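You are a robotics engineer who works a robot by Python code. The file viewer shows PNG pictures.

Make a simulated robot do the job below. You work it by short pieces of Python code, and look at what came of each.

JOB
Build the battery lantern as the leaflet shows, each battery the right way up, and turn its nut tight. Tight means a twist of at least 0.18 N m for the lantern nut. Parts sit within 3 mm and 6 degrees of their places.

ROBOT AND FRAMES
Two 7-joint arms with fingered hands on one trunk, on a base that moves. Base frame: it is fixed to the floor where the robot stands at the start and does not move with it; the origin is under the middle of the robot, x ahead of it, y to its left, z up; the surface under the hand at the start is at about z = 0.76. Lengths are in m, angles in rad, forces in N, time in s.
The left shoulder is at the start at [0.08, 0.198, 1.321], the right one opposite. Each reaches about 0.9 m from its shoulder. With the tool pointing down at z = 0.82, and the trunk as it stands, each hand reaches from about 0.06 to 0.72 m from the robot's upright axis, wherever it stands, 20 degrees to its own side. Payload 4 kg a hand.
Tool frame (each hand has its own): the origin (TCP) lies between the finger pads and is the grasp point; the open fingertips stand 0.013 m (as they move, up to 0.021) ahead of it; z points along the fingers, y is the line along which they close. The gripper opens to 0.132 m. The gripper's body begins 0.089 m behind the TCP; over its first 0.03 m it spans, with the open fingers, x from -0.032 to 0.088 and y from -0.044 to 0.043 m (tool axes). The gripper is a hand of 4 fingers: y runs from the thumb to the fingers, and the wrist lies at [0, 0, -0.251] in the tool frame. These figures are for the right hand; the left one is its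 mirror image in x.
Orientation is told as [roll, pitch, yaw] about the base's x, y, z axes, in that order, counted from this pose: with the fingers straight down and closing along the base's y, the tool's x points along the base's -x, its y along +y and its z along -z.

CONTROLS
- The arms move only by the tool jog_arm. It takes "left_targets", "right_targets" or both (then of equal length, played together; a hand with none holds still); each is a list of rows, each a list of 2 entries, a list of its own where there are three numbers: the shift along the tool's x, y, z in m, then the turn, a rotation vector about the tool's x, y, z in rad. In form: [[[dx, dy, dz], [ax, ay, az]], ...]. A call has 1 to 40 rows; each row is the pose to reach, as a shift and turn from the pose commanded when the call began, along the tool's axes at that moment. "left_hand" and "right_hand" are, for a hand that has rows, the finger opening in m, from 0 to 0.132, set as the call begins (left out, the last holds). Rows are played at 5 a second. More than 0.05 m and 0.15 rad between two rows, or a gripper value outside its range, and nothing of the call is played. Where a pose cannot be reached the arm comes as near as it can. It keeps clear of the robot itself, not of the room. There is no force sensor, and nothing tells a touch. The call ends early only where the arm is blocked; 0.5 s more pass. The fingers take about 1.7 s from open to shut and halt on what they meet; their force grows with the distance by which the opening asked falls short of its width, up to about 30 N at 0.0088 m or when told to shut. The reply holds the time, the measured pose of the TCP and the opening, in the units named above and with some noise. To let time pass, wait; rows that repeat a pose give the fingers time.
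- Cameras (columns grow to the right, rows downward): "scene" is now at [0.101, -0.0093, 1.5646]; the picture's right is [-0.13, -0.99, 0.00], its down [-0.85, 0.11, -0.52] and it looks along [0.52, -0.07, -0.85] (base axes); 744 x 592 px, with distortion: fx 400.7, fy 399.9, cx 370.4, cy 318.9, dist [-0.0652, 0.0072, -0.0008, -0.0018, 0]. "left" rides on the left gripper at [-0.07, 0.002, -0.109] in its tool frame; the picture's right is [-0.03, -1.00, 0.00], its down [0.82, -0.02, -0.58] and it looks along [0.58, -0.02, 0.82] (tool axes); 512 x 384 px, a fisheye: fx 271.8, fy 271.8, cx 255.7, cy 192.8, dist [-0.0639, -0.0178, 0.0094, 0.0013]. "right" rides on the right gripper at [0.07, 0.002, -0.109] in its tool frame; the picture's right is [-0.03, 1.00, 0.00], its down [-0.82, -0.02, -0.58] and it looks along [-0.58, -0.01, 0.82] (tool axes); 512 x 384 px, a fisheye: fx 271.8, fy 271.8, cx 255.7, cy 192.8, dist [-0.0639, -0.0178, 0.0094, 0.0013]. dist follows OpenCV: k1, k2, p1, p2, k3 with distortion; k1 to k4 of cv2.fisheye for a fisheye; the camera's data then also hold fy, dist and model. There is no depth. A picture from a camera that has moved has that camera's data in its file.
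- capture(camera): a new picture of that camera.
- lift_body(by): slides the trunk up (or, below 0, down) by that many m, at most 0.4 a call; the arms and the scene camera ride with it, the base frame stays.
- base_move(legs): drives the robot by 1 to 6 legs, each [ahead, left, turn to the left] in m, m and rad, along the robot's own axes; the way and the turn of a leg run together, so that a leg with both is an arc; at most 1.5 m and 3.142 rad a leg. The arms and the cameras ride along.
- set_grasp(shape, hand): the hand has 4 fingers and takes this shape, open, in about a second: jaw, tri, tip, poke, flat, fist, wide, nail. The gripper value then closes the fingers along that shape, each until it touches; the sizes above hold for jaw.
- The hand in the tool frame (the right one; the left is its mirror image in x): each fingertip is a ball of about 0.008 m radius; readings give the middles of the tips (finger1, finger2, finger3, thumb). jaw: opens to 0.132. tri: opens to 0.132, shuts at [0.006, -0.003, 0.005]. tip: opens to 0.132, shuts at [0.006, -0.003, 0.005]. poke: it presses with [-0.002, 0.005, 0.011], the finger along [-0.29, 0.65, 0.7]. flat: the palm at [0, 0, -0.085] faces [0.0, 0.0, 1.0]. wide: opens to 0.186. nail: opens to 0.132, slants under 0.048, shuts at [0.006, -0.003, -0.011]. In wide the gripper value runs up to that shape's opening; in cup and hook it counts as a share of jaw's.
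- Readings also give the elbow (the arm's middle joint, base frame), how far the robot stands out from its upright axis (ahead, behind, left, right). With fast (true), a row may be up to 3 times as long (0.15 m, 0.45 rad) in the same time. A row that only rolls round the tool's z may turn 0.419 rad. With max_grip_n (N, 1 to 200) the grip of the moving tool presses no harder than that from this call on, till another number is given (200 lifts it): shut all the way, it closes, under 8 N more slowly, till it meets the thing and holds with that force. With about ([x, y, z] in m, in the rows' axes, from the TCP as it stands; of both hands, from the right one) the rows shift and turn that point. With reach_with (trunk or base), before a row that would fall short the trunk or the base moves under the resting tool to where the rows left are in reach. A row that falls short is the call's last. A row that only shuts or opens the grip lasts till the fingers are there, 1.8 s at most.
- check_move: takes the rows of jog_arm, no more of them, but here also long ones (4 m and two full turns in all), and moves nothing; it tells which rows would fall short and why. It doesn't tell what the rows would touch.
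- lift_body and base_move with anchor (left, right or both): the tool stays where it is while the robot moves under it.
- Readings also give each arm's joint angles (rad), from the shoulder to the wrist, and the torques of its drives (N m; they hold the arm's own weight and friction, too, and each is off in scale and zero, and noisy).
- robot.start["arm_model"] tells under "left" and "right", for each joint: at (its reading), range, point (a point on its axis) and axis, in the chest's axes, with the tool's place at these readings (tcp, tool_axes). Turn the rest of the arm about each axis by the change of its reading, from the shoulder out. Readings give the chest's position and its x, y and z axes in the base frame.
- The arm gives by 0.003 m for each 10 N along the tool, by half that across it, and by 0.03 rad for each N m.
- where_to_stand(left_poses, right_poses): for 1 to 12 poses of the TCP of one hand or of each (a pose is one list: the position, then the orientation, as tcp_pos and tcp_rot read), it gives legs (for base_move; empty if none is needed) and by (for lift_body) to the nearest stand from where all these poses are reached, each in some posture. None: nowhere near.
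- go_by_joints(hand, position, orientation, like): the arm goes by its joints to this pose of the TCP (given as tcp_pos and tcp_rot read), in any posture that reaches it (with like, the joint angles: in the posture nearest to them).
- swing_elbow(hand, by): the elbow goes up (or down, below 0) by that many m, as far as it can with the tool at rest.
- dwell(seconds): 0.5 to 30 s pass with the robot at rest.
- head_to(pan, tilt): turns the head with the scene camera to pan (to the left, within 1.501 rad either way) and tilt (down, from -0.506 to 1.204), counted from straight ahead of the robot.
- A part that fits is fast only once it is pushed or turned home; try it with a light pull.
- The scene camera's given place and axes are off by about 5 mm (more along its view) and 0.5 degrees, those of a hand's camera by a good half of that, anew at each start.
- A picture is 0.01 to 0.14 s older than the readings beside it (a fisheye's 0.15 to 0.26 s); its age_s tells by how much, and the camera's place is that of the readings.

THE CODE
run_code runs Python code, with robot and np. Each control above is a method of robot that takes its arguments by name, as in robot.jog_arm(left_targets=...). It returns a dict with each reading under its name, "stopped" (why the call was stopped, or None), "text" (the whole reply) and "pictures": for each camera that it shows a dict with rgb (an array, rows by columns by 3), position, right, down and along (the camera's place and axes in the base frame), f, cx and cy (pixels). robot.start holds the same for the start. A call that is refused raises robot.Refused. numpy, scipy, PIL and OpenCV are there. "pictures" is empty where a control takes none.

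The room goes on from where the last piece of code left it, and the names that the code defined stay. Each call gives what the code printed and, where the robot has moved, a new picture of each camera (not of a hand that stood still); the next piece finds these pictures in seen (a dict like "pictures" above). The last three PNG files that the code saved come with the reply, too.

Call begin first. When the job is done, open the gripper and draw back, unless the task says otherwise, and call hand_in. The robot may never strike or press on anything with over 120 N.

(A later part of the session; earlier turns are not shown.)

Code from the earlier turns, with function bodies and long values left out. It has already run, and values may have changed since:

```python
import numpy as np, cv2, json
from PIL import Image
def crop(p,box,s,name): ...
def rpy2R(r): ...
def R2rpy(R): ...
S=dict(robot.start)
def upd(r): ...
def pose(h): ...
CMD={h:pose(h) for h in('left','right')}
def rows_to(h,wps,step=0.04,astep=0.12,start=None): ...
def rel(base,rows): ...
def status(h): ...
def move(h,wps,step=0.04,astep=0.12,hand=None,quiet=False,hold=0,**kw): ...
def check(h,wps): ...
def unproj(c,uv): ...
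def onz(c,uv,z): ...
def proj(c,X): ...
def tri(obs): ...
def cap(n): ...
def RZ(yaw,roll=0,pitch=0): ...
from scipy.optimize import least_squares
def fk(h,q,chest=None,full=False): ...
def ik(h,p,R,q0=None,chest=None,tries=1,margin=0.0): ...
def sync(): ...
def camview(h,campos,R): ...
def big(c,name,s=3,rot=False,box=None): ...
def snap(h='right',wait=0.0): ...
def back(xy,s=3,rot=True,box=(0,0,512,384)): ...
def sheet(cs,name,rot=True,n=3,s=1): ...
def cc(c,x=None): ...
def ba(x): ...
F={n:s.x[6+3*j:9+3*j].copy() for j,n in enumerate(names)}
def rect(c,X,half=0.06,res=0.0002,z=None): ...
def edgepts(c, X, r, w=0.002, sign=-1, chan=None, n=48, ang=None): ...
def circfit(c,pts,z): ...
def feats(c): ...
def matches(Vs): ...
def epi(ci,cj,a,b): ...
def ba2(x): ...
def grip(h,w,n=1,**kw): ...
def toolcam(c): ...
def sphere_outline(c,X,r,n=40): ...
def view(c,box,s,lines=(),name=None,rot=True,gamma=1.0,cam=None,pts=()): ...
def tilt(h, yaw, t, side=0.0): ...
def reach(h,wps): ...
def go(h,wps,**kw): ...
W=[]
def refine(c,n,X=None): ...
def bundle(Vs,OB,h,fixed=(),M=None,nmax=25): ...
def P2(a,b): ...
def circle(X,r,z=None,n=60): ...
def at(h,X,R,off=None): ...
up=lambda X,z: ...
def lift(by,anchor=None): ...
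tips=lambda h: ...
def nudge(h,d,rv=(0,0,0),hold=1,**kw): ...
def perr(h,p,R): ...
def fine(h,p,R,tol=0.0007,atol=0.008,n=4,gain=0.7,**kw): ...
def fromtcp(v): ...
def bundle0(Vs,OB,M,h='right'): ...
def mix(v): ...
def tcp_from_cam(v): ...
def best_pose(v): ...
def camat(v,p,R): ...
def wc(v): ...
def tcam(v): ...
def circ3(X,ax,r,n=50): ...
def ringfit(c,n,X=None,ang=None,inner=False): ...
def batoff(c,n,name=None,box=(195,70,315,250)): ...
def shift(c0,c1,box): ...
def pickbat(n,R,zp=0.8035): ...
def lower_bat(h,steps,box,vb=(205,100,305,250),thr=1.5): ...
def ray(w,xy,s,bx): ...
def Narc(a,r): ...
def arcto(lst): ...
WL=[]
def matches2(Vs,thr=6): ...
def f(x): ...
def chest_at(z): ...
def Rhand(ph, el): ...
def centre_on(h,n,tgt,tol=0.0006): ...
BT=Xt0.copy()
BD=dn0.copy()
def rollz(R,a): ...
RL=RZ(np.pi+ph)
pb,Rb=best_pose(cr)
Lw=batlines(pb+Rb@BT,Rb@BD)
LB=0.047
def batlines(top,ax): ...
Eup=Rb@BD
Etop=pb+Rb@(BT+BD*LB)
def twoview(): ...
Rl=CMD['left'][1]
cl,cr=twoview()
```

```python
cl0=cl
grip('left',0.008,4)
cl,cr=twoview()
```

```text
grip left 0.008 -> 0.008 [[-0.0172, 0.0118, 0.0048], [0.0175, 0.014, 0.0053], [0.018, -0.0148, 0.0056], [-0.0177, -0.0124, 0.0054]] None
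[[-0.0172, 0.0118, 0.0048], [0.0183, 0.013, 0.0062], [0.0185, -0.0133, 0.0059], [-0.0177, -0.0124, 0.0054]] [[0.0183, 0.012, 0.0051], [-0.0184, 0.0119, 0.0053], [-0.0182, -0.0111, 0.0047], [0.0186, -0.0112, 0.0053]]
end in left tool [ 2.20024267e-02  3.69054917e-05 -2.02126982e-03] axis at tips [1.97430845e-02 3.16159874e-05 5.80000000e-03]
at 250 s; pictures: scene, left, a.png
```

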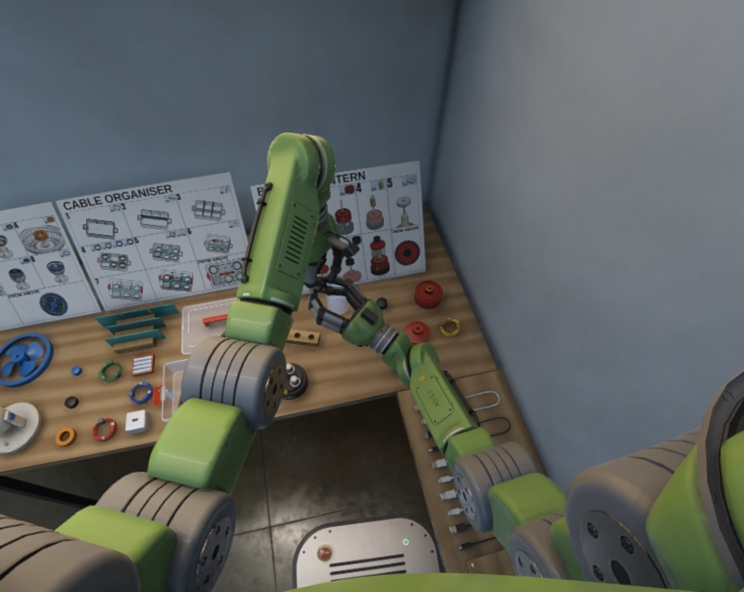

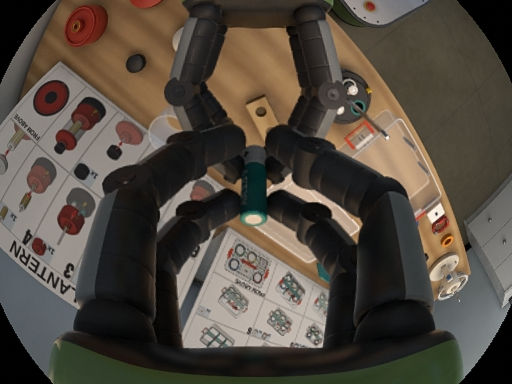

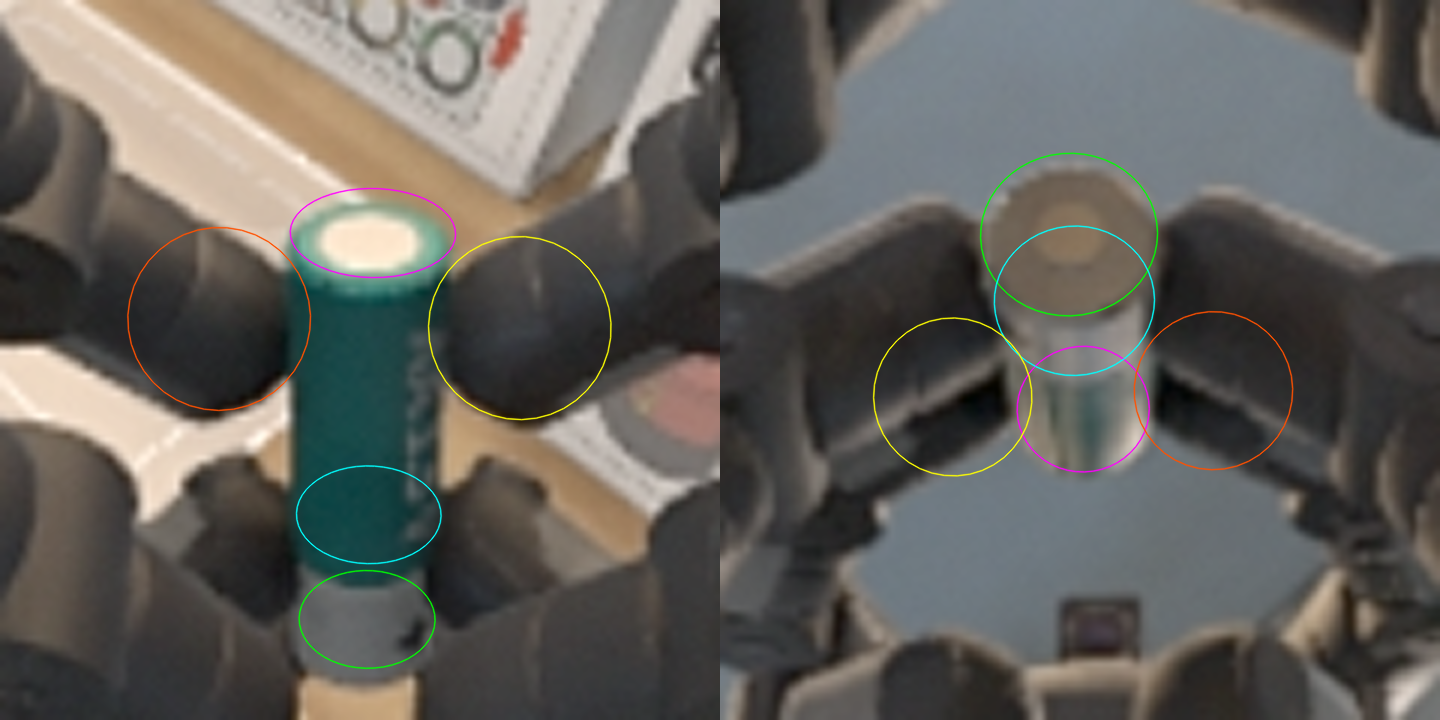

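```python
cl1=cl
grip('right',0.018,3)
cl2=snap('left',wait=1.0)
print(shift(cl1,cl2,(243,208,264,224)))
grip('right',0.04,2)
p,R=CMD['right']
go('right',[(p-R[:,2]*0.03+[0,0,-0.012],R)],step=0.01)
cl3=snap('left',wait=0.5); cr=snap('right')
print(shift(cl1,cl3,(243,208,264,224)),S['left_fingertips'])
Image.fromarray(np.hstack([view(c,(215,130,295,250),6,gamma=0.7) for c in(cl1,cl2,cl3)])).save('a.png')
```

```text
grip right 0.018 -> 0.017 [[0.0176, 0.0175, 0.0055], [-0.0183, 0.0151, 0.0052], [-0.0182, -0.0153, 0.0041], [0.0179, -0.0168, 0.005]] None
(0.25, 0.0, 1.0)
grip right 0.04 -> 0.0385 [[0.018, 0.0277, 0.0056], [-0.018, 0.0279, 0.0058], [-0.018, -0.028, 0.0054], [0.018, -0.0281, 0.0052]] None
right pos [0.57   0.0176 0.9818] rot [ 3.12  -1.327 -2.273] w 0.0385 q [-0.101, -0.11, 0.459, 0.744, 2.592, -1.201, 2.688] t 255.5
   err mm [-0.8 -0.5  1.1] ang 0.006
(0.25, 0.5, 0.99) [[-0.0172, 0.0118, 0.0048], [0.0176, 0.0123, 0.0054], [0.0182, -0.0119, 0.0056], [-0.0177, -0.0124, 0.0054]]
at 256 s; pictures: scene, right, a.png
```

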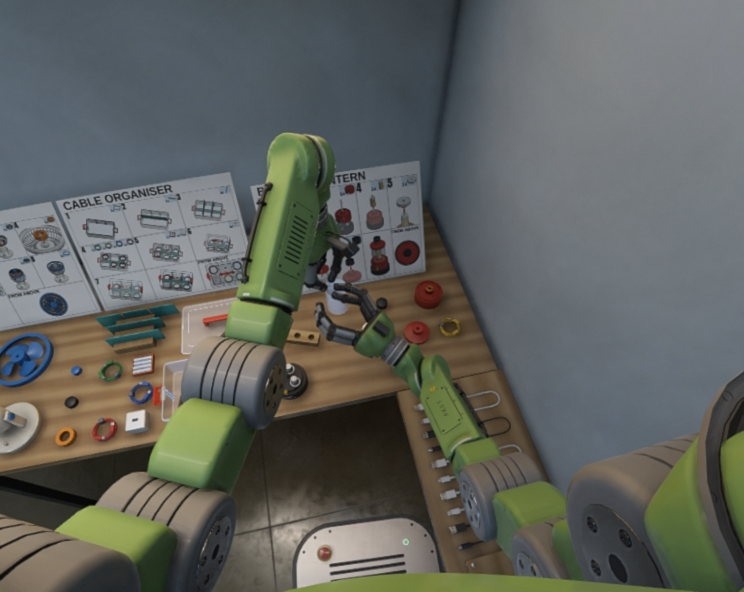

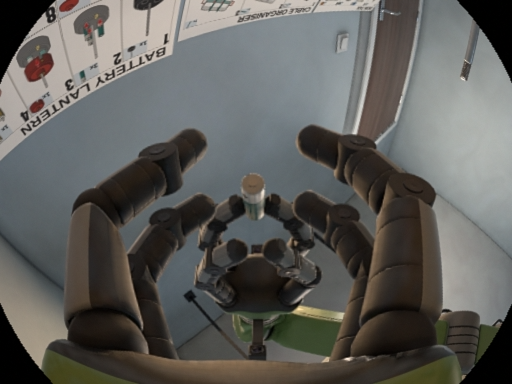

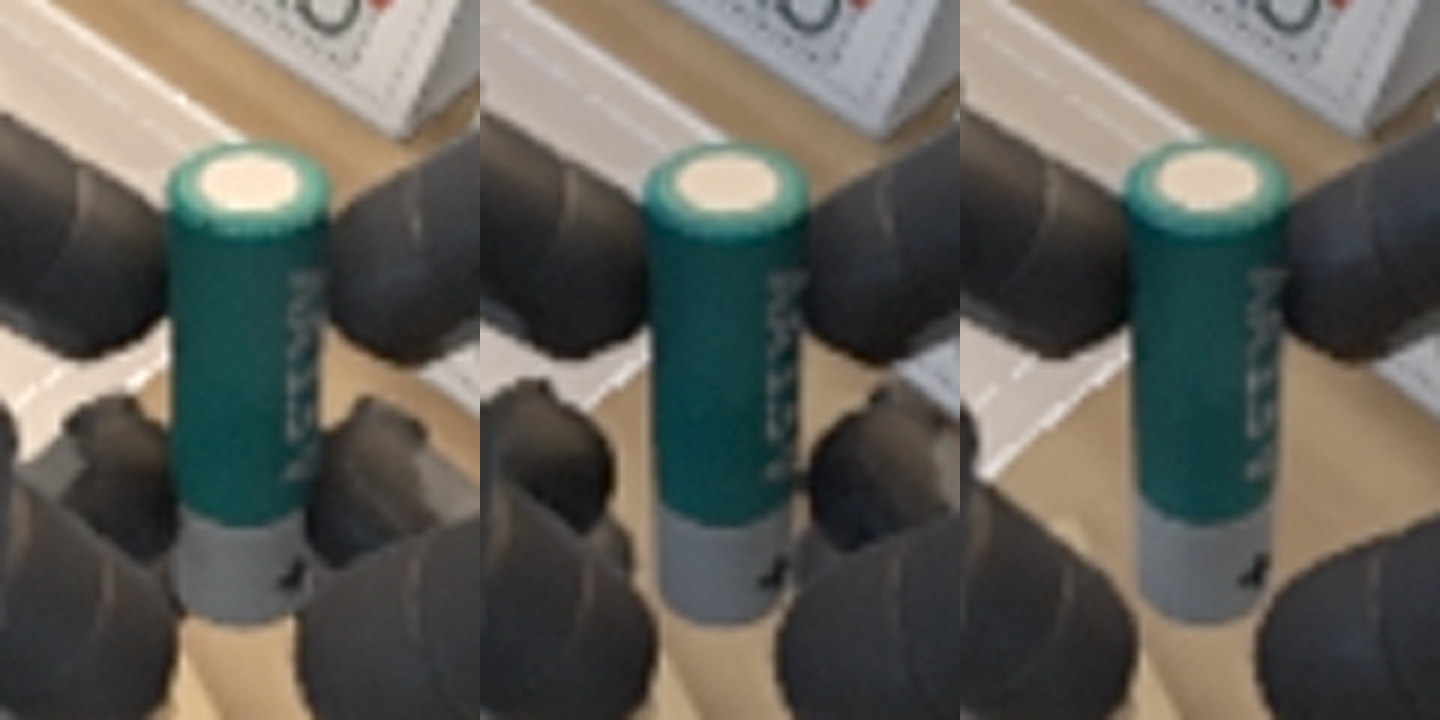

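```python
pl,Rl=best_pose(cl3); pr,Rr=best_pose(cr)
tc=tcam(cl3); wr=camat(cr,Rl.T@(pr-pl),Rl.T@Rr)
bx=(215,130,295,250)
e_teal=back((1208-960,187),6,True,bx); e_foot=back((1207-960,625),6,True,bx); e_band=back((1207-960,523),6,True,bx)
def bmodel(x): 
    d=np.array([np.sin(x[3]),x[4],np.cos(x[3])]); return x[:3],d/np.linalg.norm(d)
def lowedge(cam,X,d):
    uv=proj(cam,circ3(X,d,0.007,200)); return np.array([(uv[:,0].min()+uv[:,0].max())/2,uv[:,1].min()])
def f(x):
    T_,d=bmodel(x); a=T_+d*(0.0058-T_[2])/d[2]
    return np.r_[proj(tc,T_)-e_teal,lowedge(tc,T_+d*LB,d)-e_foot,(lowedge(tc,T_+d*(LB-0.0147),d)-e_band)*0.5,(a[0]-0.018)/0.001*0.3,(x[3]+0.28)/0.03*0.3]
s=least_squares(f,[0.0205,0,-0.001,-0.28,0],x_scale=[.001,.001,.001,.02,.02]); BT,BD=bmodel(s.x); print(BT,BD,s.fun.round(2))
Ll=[circ3(BT,BD,0.007),circ3(BT+BD*LB,BD,0.007),circ3(BT+BD*(LB-0.0147),BD,0.007)]+[sphere_outline(wr,np.array(x),0.008) for x in S['left_fingertips']]
Image.fromarray(np.hstack([view(cl3,bx,7,Ll[:3],cam=tc,gamma=0.7),view(cr,(195,160,315,280),7,Ll,cam=wr,gamma=0.6,rot=False)])).save('a.png')
```

```text
[ 0.02013553 -0.00031208 -0.00202514] [-0.27993585  0.00828973  0.95998292] [ 0.   -0.04  0.01 -0.04 -0.02  0.17 -0.04 -0.04]
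at 256 s; pictures: a.png
```

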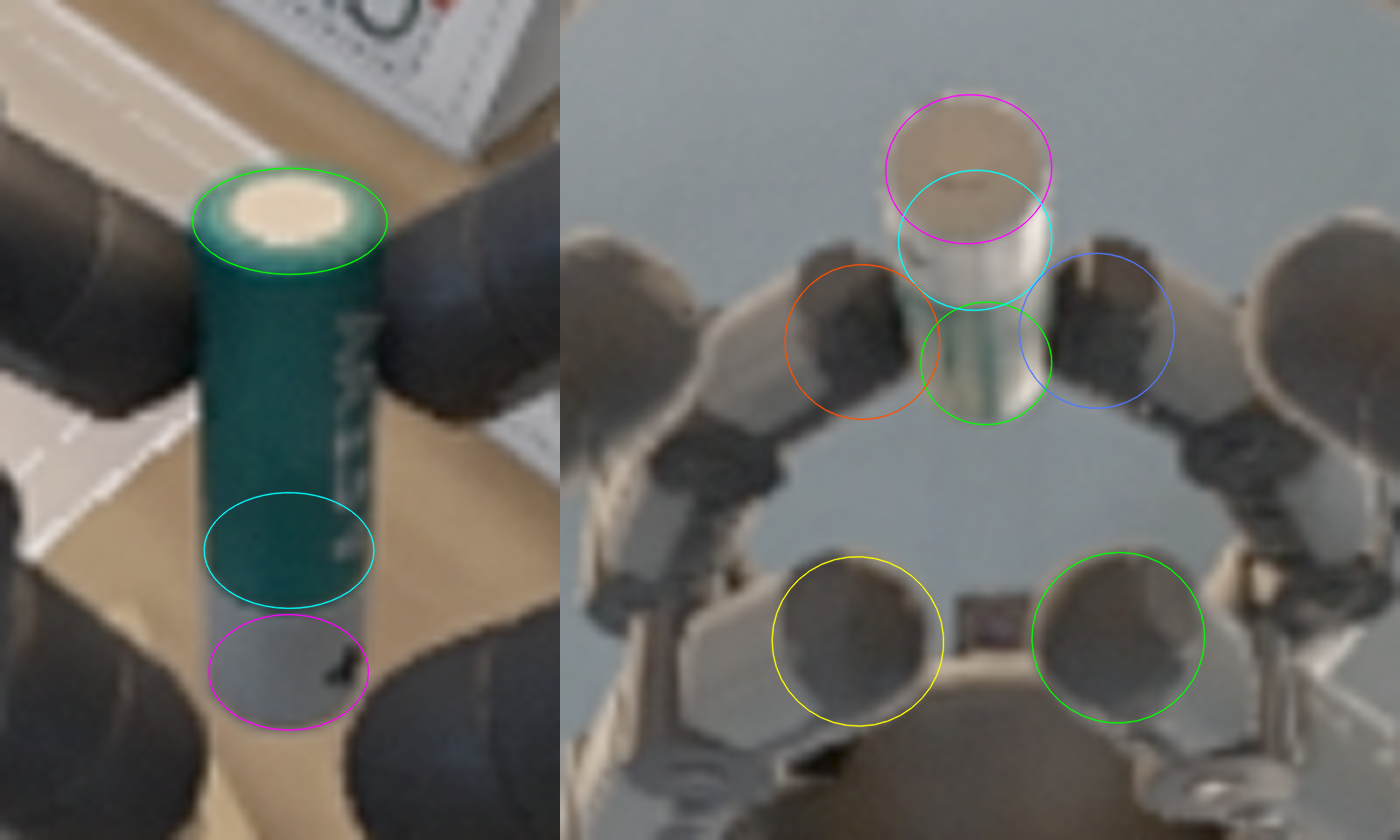

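```python
p,R=CMD['left']
tL=np.arcsin(-BD[0]); RT=tilt('left',1.93,tL); print(RT@BD)
go('left',[(p+[0,0.01,0.025],R),([0.57,0.22,1.06],RZ(3.1)),([0.53,0.27,1.02],tilt('left',2.2,0.2))],step=0.03)
c=snap('left'); print(shift(cl3,c,(243,208,264,224)))
p,R=CMD['right']
Pq=np.array([0.55,-0.03,1.0])
go('right',[(Pq,tilt('right',0.7,1.5)),(Pq,tilt('right',0.6,1.0)),([0.53,-0.07,1.0],tilt('right',0.4,0.5)),([0.52,-0.09,1.0],RZ(0.3))])
```

```text
[-0.00776418 -0.0029047  -0.99996564]
left pos [0.5295 0.2711 1.0205] rot [2.000e-03 1.970e-01 2.196e+00] w 0.0081 q [0.264, -0.227, 1.393, 0.698, 2.529, 2.243, -0.396] t 259.9
   err mm [-0.5  1.1  0.5] ang 0.006
(1.25, -1.25, 0.92)
right hand would fall short: row 2, 3, 4 (row 2: joint 3, 7 at its end (1 is at the shoulder); short by 0.002 m and 0.332 rad; another posture of the arm reaches the last pose; with reach_with the robot looks for a place from which the rows are in reach)
Traceback (most recent call last):
  File "code67", line 8, in <module>
    go('right',[(Pq,tilt('right',0.7,1.5)),(Pq,tilt('right',0.6,1.0)),([0.53,-0.07,1.0],tilt('right',0.4,0.5)),([0.52,-0.09,1.0],RZ(0.3))])
    ~~^^^^^^^^^^^^^^^^^^^^^^^^^^^^^^^^^^^^^^^^^^^^^^^^^^^^^^^^^^^^^^^^^^^^^^^^^^^^^^^^^^^^^^^^^^^^^^^^^^^^^^^^^^^^^^^^^^^^^^^^^^^^^^^^^^^^^
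  File "code18", line 12, in go
    raise RuntimeError('out of reach')
RuntimeError: out of reach
at 260 s; pictures: scene, left
```

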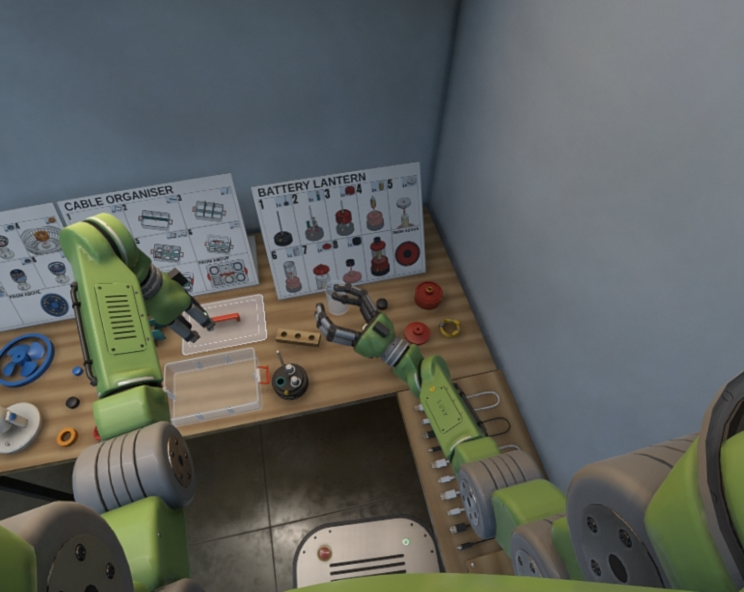

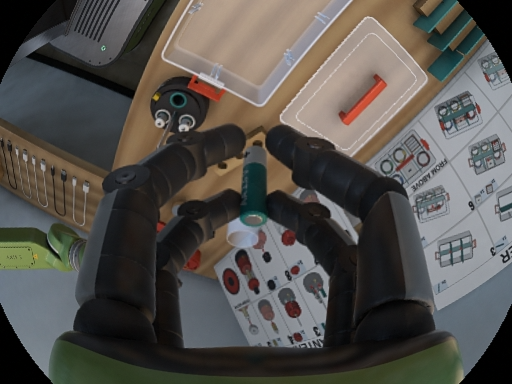

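```python
def byjoints(h,P,R,q0,do=True,zmin=0.9):
    qa=np.array(S[h+'_joint angles']); qb,e=ik(h,np.array(P,float),R,q0=q0); print('goal',qb.round(2),round(e,4))
    pts_=[]
    for t in np.linspace(0,1,13):
        p,Rr,pts=fk(h,qa+(qb-qa)*t,full=True)
        pts_+= [p+Rr@np.array(o) for o in([0,0.08,0],[0,-0.08,0],[0.1 if h=='right' else -0.1,0,-0.11])]
    pts_=np.array(pts_); print('box',pts_.min(0).round(3),pts_.max(0).round(3))
    if do and e<0.002 and pts_[:,2].min()>zmin and pts_[:,1].min()>-0.3:
        r=upd(robot.go_by_joints(hand=h,position=list(map(float,P)),orientation=R2rpy(R).tolist(),like=qb.tolist())); print(r['stopped'])
        CMD[h]=(np.array(P,float),R); status(h)
    return qb
p,R=CMD['right']
go('right',[([0.57,-0.01,1.04],rollz(R,-1.57))],astep=0.14)
qb=byjoints('right',[0.53,-0.09,1.03],RZ(0.3),[-0.2,0,1.0,1.0,1.2,-2.6,-0.3],do=False)
```

```text
right pos [ 0.5698 -0.0096  1.0419] rot [-1.817 -0.003  2.418] w 0.0385 q [-0.014, -0.222, 0.475, 1.063, 2.388, -1.133, 1.368] t 262.9
   err mm [-0.2  0.4  1.9] ang 0.004
goal [-0.24  0.05  0.95  1.01  1.15 -2.71 -0.48] 0.0
box [ 0.403 -0.166  0.955] [0.585 0.102 1.158]
at 263 s; pictures: scene, right
```

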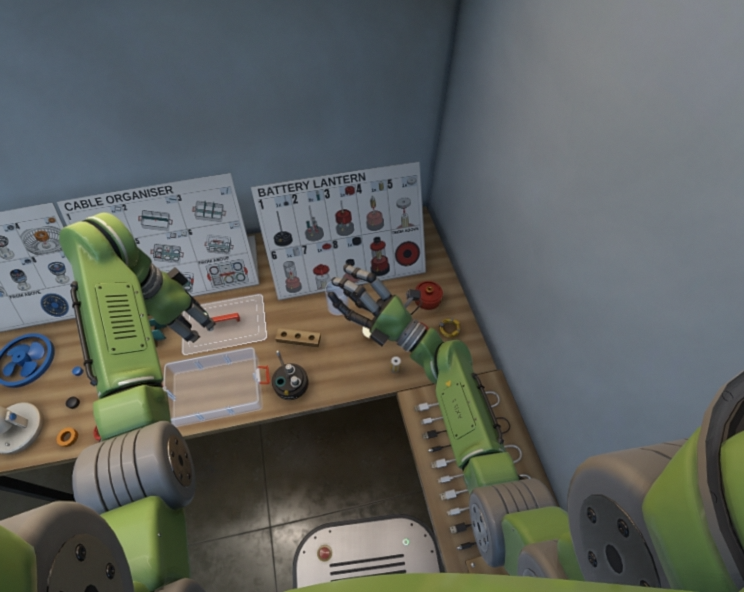

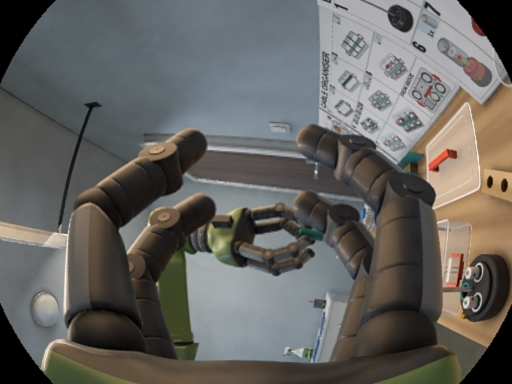

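```python
qb=byjoints('right',[0.53,-0.09,1.03],RZ(0.3),[-0.2,0,1.0,1.0,1.2,-2.6,-0.3])
lift(-0.10)
FOOT=BT+BD*LB
print(check('left',[at('left',up(F['T'],0.86)+[-0.005,0.03,0],RT,FOOT),at('left',up(F['T'],0.825),RT,FOOT),at('left',up(F['T'],0.785),RT,FOOT)]))
p,R=at('left',up(F['T'],0.785),RT,FOOT)
for nm_,o in dict(tipa=[-0.018,0.02,0.005],tipb=[-0.018,-0.02,0.005],ja=[-0.018,0.04,-0.008],jb=[-0.018,-0.04,-0.008],ka=[-0.018,0.06,-0.035],kb=[-0.018,-0.06,-0.035]).items(): print(nm_,(p+R@o).round(3))
print('rod top in tool',R.T@(np.array([0.4987,0.1345,0.928])-p))
```

```text
goal [-0.24  0.05  0.95  1.01  1.15 -2.71 -0.48] 0.0
box [ 0.403 -0.166  0.955] [0.585 0.102 1.158]
None
right pos [ 0.5296 -0.0904  1.0302] rot [ 0.004 -0.002  0.301] w 0.0389 q [-0.234, 0.115, 0.801, 1.152, 1.319, -2.883, -0.321] t 265.4
lift None [0.0035, 0.0008, 1.3127] [-0.719, 0.121]
left pos [0.5303 0.2699 0.9205] rot [0.    0.198 2.199] w 0.008 q [0.262, -0.225, 1.377, 0.714, 2.527, 2.243, -0.391] t 267.2
right pos [ 0.5291 -0.0892  0.9312] rot [ 0.002 -0.002  0.301] w 0.0389 q [-0.236, 0.119, 0.785, 1.161, 1.311, -2.875, -0.325] t 267.2
every row is in reach
left fingertips at the last pose, as now bent (base frame): [[0.467, 0.183, 0.813], [0.479, 0.151, 0.823], [0.502, 0.159, 0.823], [0.49, 0.191, 0.813]]
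tipa [0.46  0.18  0.815]
tipb [0.498 0.194 0.815]
ja [0.44  0.176 0.827]
jb [0.515 0.204 0.827]
ka [0.419 0.176 0.853]
kb [0.531 0.218 0.853]
rod top in tool [ 6.74592505e-02 -4.19855741e-05 -8.82255564e-02]
at 267 s; pictures: scene, right, left
```

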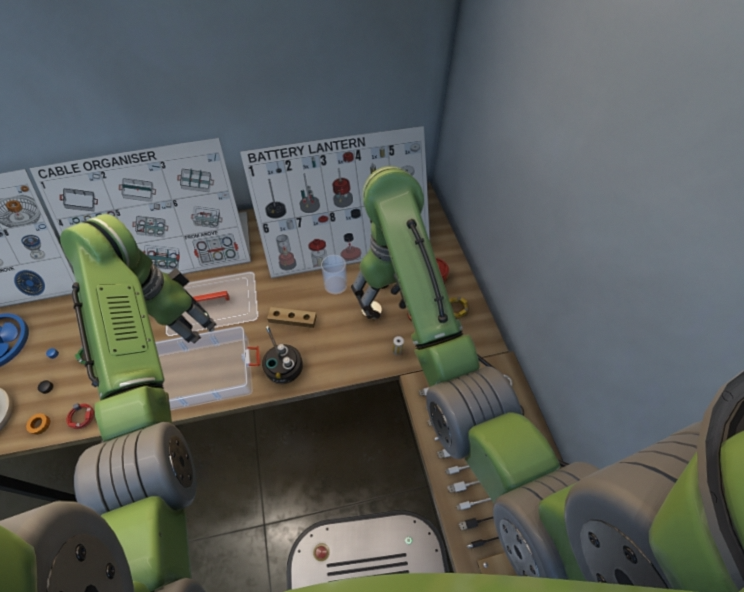

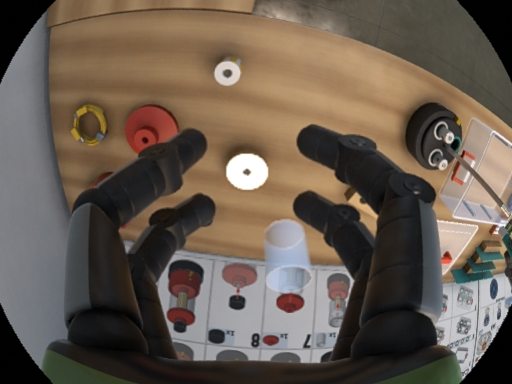

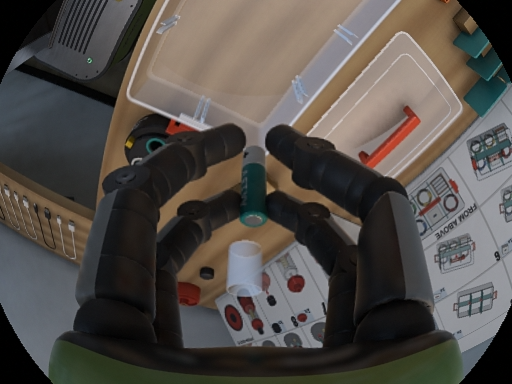

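```python
rim=np.linspace([0.445,0.195,0.813],[0.578,0.203,0.813],20)
def around(v,X,hw=60,hh=60,s=5,lines=(),gamma=0.8,rot=True):
    u_,v_=np.round(proj(wc(v),X)).astype(int); u_=int(np.clip(u_,hw,512-hw)); v_=int(np.clip(v_,hh,384-hh))
    return view(v,(u_-hw,v_-hh,u_+hw,v_+hh),s,lines,cam=wc(v),gamma=gamma,rot=rot)
Image.fromarray(np.hstack([around(v,[0.5,0.195,0.813],50,70,5,[rim]) for v in(WL[3],WL[1],W[2])])).save('b.png')
go('left',[at('left',up(F['T'],0.86)+[-0.005,0.03,0],RT,FOOT),at('left',up(F['T'],0.826),RT,FOOT)],step=0.02)
def batoff(c,n,name=None,box=(205,90,305,250),s=6):
    pb,Rb=best_pose(c); w=wc(c)
    o=ringfit(w,n); oi=ringfit(w,n,o[0],inner=True)
    foot=pb+Rb@(BT+BD*LB); ax=Rb@BD
    print('ring',o,oi,'foot',foot.round(4),'axis',ax.round(3))
    im=view(c,box,s,[circ3(pb+Rb@BT,ax,0.007),circ3(foot,ax,0.007),circle(o[0],0.012),circle(foot,0.007,o[0][2])],name,gamma=0.6,cam=w)
    return o[0]-foot
c=snap('left',wait=0.5); d=batoff(c,'T','a.png'); print(d)
```

```text
left pos [0.4825 0.173  0.8649] rot [0.004 0.281 1.934] w 0.0077 q [0.106, -0.466, 1.311, 0.949, 2.684, 2.129, -0.428] t 269.3
   err mm [-2.1  1.  -0.5] ang 0.006
ring (array([0.4895472, 0.1543654, 0.7972   ]), np.float64(0.00038167260329014397), 40) (array([0.48974177, 0.15439413, 0.7972    ]), np.float64(0.00010442518022869135), 41) foot [0.4894 0.156  0.8251] axis [-0.011 -0.002 -1.   ]
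[ 0.00019013 -0.00162435 -0.02789249]
at 270 s; pictures: scene, left, b.png, a.png
```

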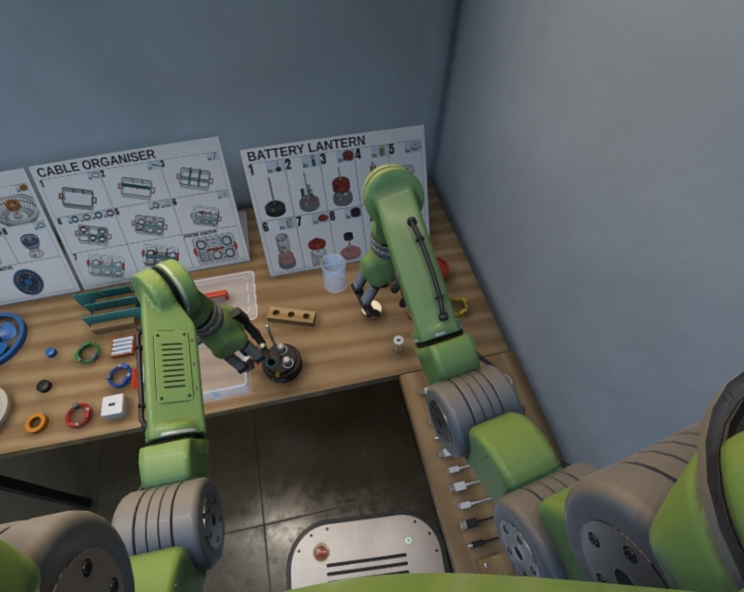

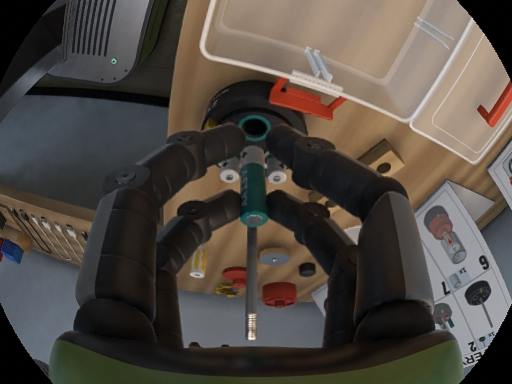

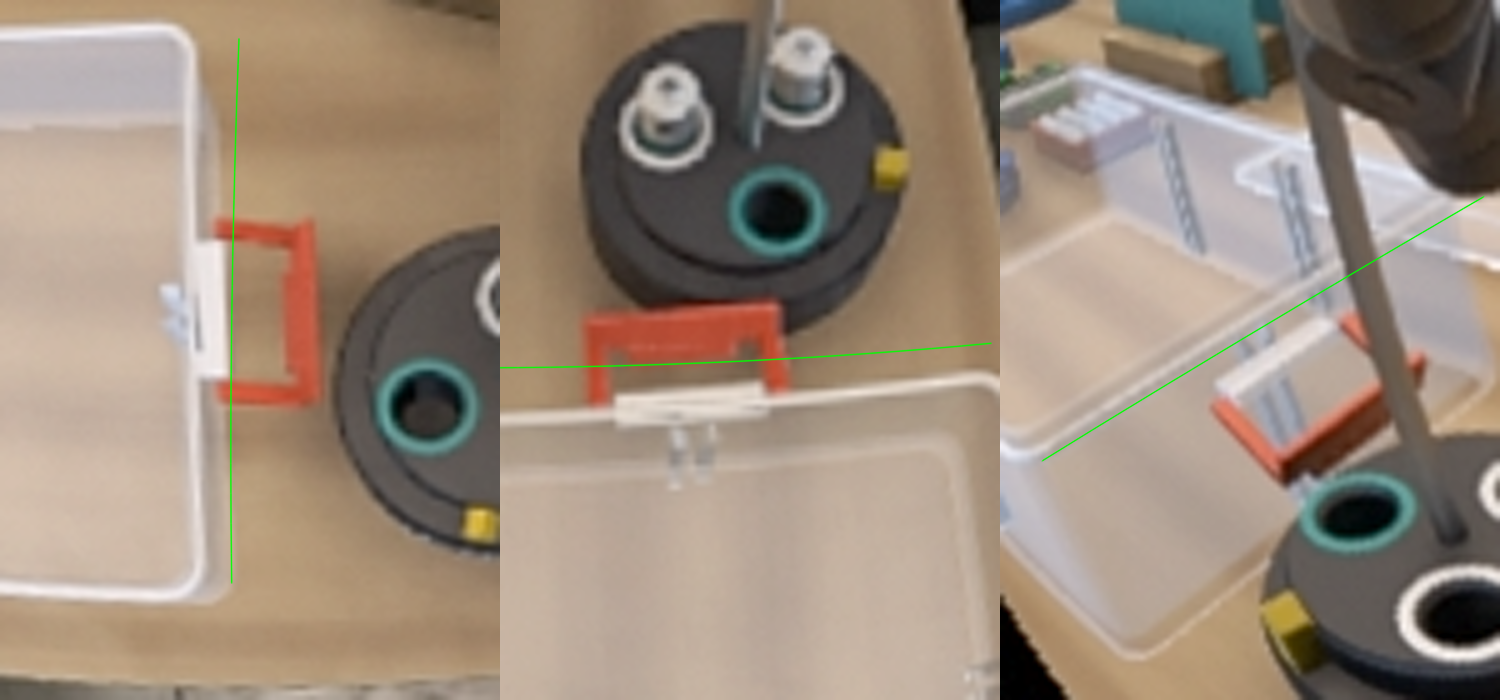

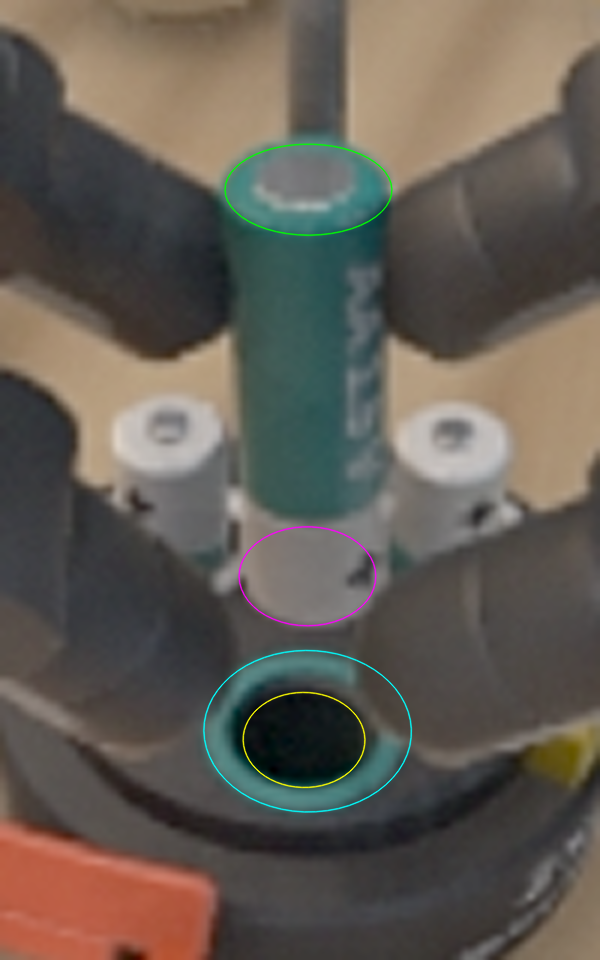

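```python
BD=BD+np.array([0,0.012,0]); BD/=np.linalg.norm(BD)
d=batoff(c,'T')
nudge('left',[d[0],d[1],d[2]+0.012],step=0.008)
c=snap('left',wait=0.5); d=batoff(c,'T','a.png'); print(d,S['left_joint torques'])
```

```text
ring (array([0.4895472, 0.1543654, 0.7972   ]), np.float64(0.00038167260329014397), 40) (array([0.48974177, 0.15439413, 0.7972    ]), np.float64(0.00010442518022869135), 41) foot [0.4888 0.1558 0.8251] axis [-0.023 -0.006 -1.   ]
ring (array([0.49085525, 0.15339976, 0.7972    ]), np.float64(0.00018871108056291337), 19) (array([0.49072605, 0.15352368, 0.7972    ]), np.float64(0.0001143817384805226), 18) foot [0.4909 0.1529 0.8091] axis [-0.023 -0.006 -1.   ]
[-3.25834633e-05  4.63162108e-04 -1.19193525e-02] [0.47, 8.06, 11.9, 6.72, 0.29, -0.07, 0.01]
at 271 s; pictures: scene, left, a.png
```

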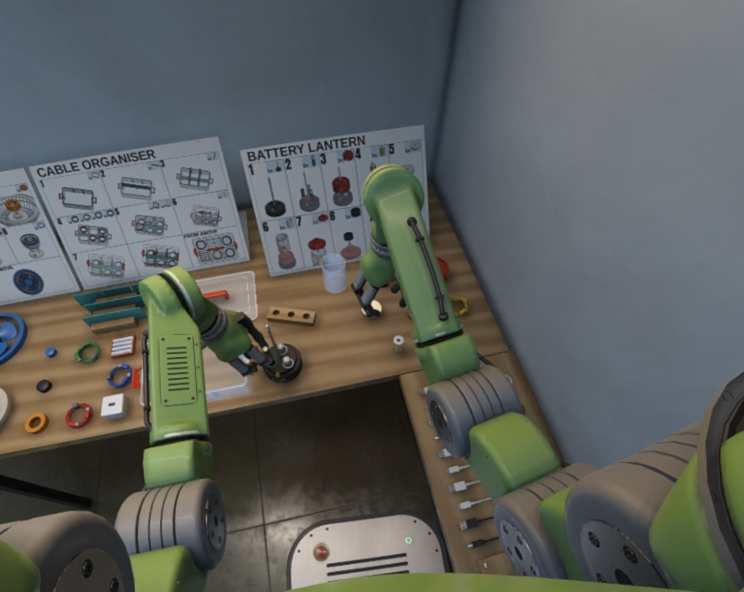

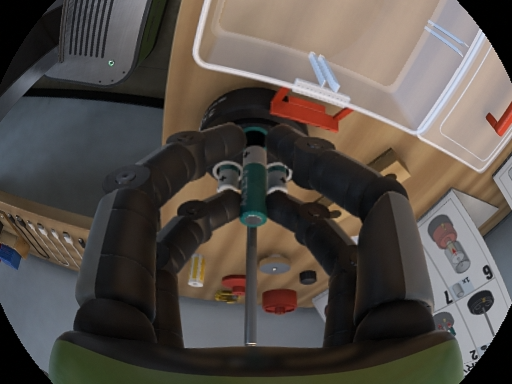

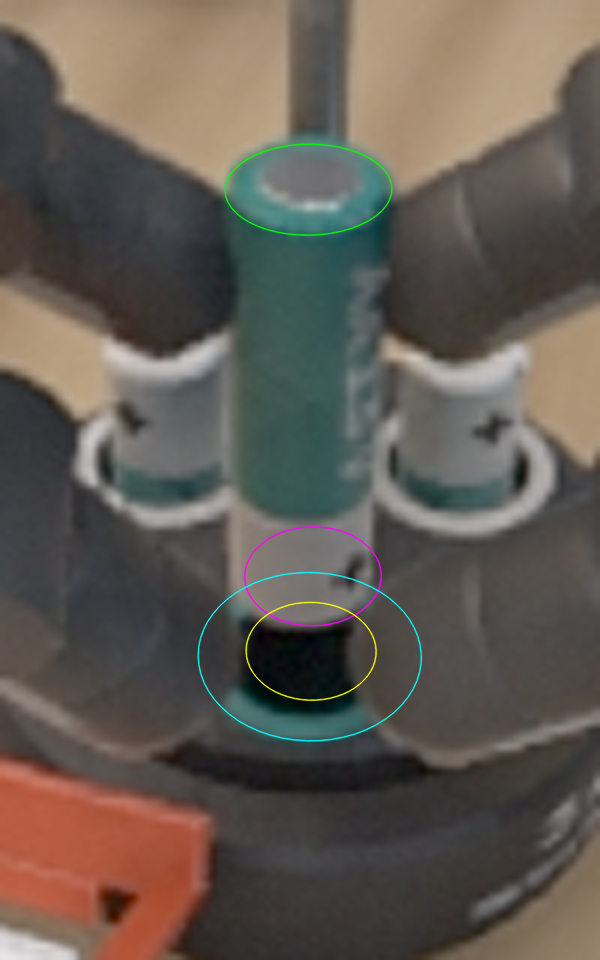

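```python
BD=BD+np.array([0,-0.012,0]); BD/=np.linalg.norm(BD)
def torq(h,n=3):
    T=[]
    for i in range(n): upd(robot.dwell(seconds=0.5)); T.append(S[h+'_joint torques'])
    return np.mean(T,0)
def lower(h,steps,vb=(215,110,295,240),s=3.5,thr=0.7,tip=None,name='a.png'):
    T0=torq(h,2); ims=[]; hit=False
    for d in steps:
        nudge(h,d,step=0.003)
        T=torq(h,1); c=snap(h); pb,Rb=best_pose(c)
        print((pb+Rb@(FOOT if tip is None else tip)).round(4),'dT',(T-T0).round(2),perr(h,*CMD[h]))
        ims.append(view(c,vb,s,gamma=0.6))
        if (T-T0)[1:4].sum()<-2*thr: print('CONTACT'); hit=True; break
    Image.fromarray(np.hstack(ims[-5:])).save(name); return hit
lower('left',[(0,0.0003,-0.007),(0,0,-0.003),(0,0,-0.002)])
```

```text
[0.4915 0.1538 0.8019] dT [ 0.03  0.41 -0.1  -0.07 -0.03 -0.04 -0.04] (array([-0.1,  0.7, -1.2]), array([0., 4., 1.]))
[0.4913 0.1545 0.7986] dT [ 0.03  0.16  0.21  0.09 -0.04 -0.01 -0.  ] (array([-0.7,  0.8, -0.8]), array([0., 4., 1.]))
[0.4915 0.1542 0.7964] dT [-0.5   0.15 -0.62 -0.19  0.02  0.02 -0.1 ] (array([ 0.1, -0.1, -2.1]), array([0., 4., 1.]))
at 277 s; pictures: scene, left, a.png
```

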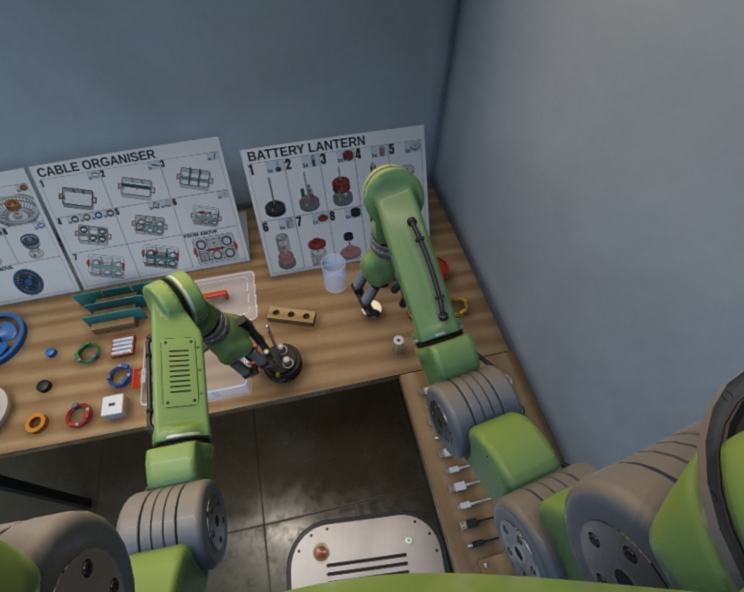

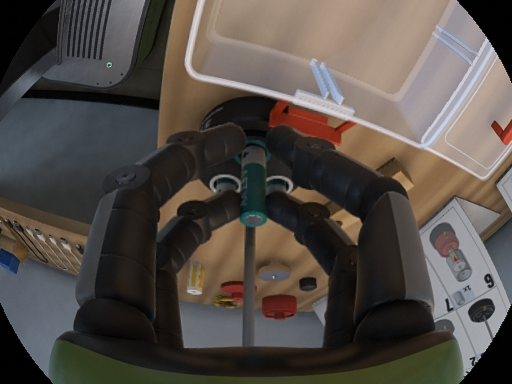

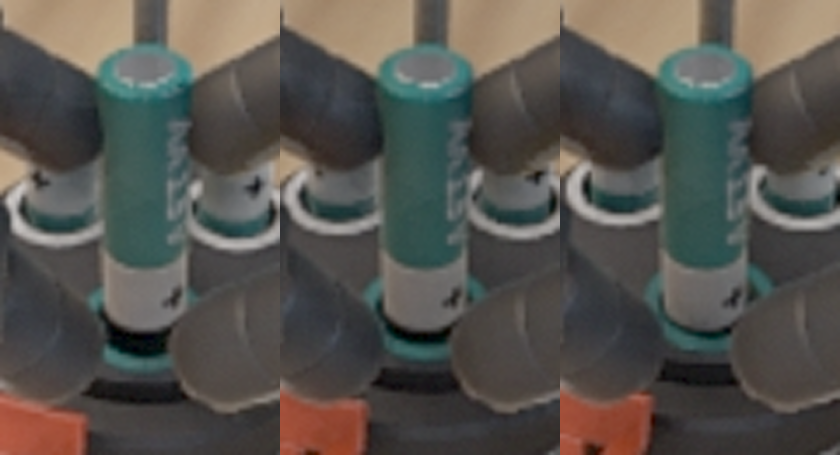

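```python
ty=CMD['left'][1][:,1]
lower('left',[ty*0.0007+[0,0,-0.001],(0,0,-0.002),(0,0,-0.002),(0,0,-0.003),(0,0,-0.003)],thr=0.9)
```

```text
[0.4915 0.1531 0.7956] dT [ 0.22 -0.21 -0.21 -0.44 -0.03  0.    0.04] (array([ 0.3,  0.3, -1.5]), array([0., 4., 1.]))
[0.4907 0.1534 0.7937] dT [-0.06  0.13 -0.08  0.06  0.04 -0.01  0.04] (array([-0.7, -0.9, -1.9]), array([0., 4., 1.]))
[0.49   0.1537 0.7918] dT [-0.14 -0.03  0.19  0.08 -0.06 -0.01  0.01] (array([-1.5,  0.7, -0.8]), array([0., 4., 1.]))
[0.4902 0.1543 0.789 ] dT [ 0.24  0.13  0.29 -0.09 -0.02  0.02  0.02] (array([-1.3,  0.6, -1. ]), array([0., 4., 1.]))
[0.49   0.1541 0.7861] dT [ 0.01 -0.11 -0.1   0.29 -0.04  0.02  0.  ] (array([-1. ,  1. , -1.3]), array([0., 4., 1.]))
at 283 s; pictures: scene, left, a.png
```

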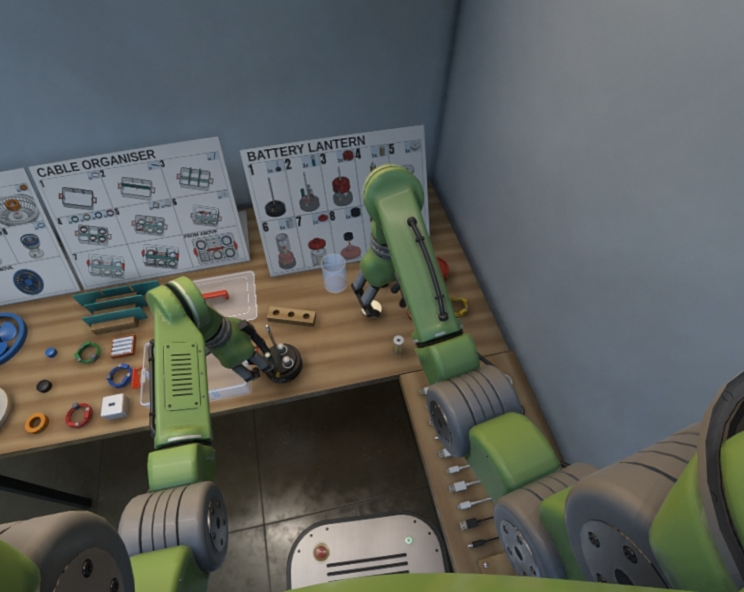

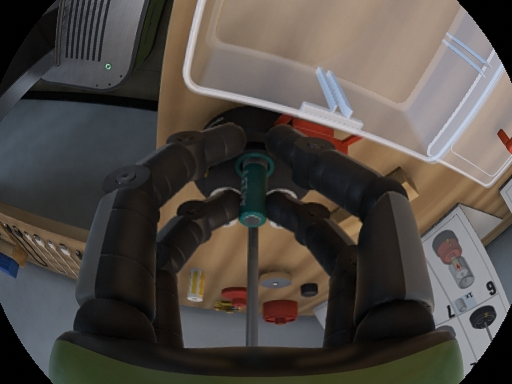

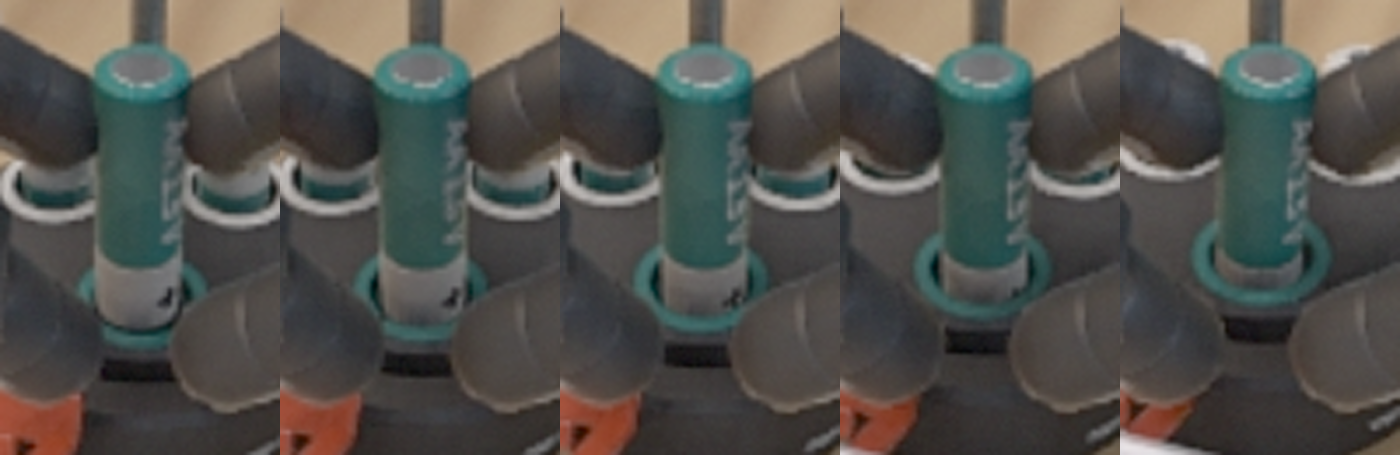

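```python
grip('left',0.019,3)
c=snap('left',wait=0.5); i1=view(c,(195,110,315,250),5,gamma=0.6)
nudge('left',[-0.002,0.006,0.035],step=0.008)
grip('left',0.05,2)
c=snap('left',wait=0.5); i2=view(c,(195,90,315,230),5,gamma=0.6)
Image.fromarray(np.hstack([i1,i2])).save('a.png')
```

```text
grip left 0.019 -> 0.0178 [[-0.0181, 0.016, 0.0049], [0.018, 0.0146, 0.0037], [0.0174, -0.0146, 0.0035], [-0.0184, -0.0184, 0.0048]] None
grip left 0.05 -> 0.0496 [[-0.0192, 0.0328, 0.0058], [0.0178, 0.0329, 0.0054], [0.0184, -0.0329, 0.005], [-0.0179, -0.0326, 0.0051]] None
at 289 s; pictures: scene, left, a.png
```

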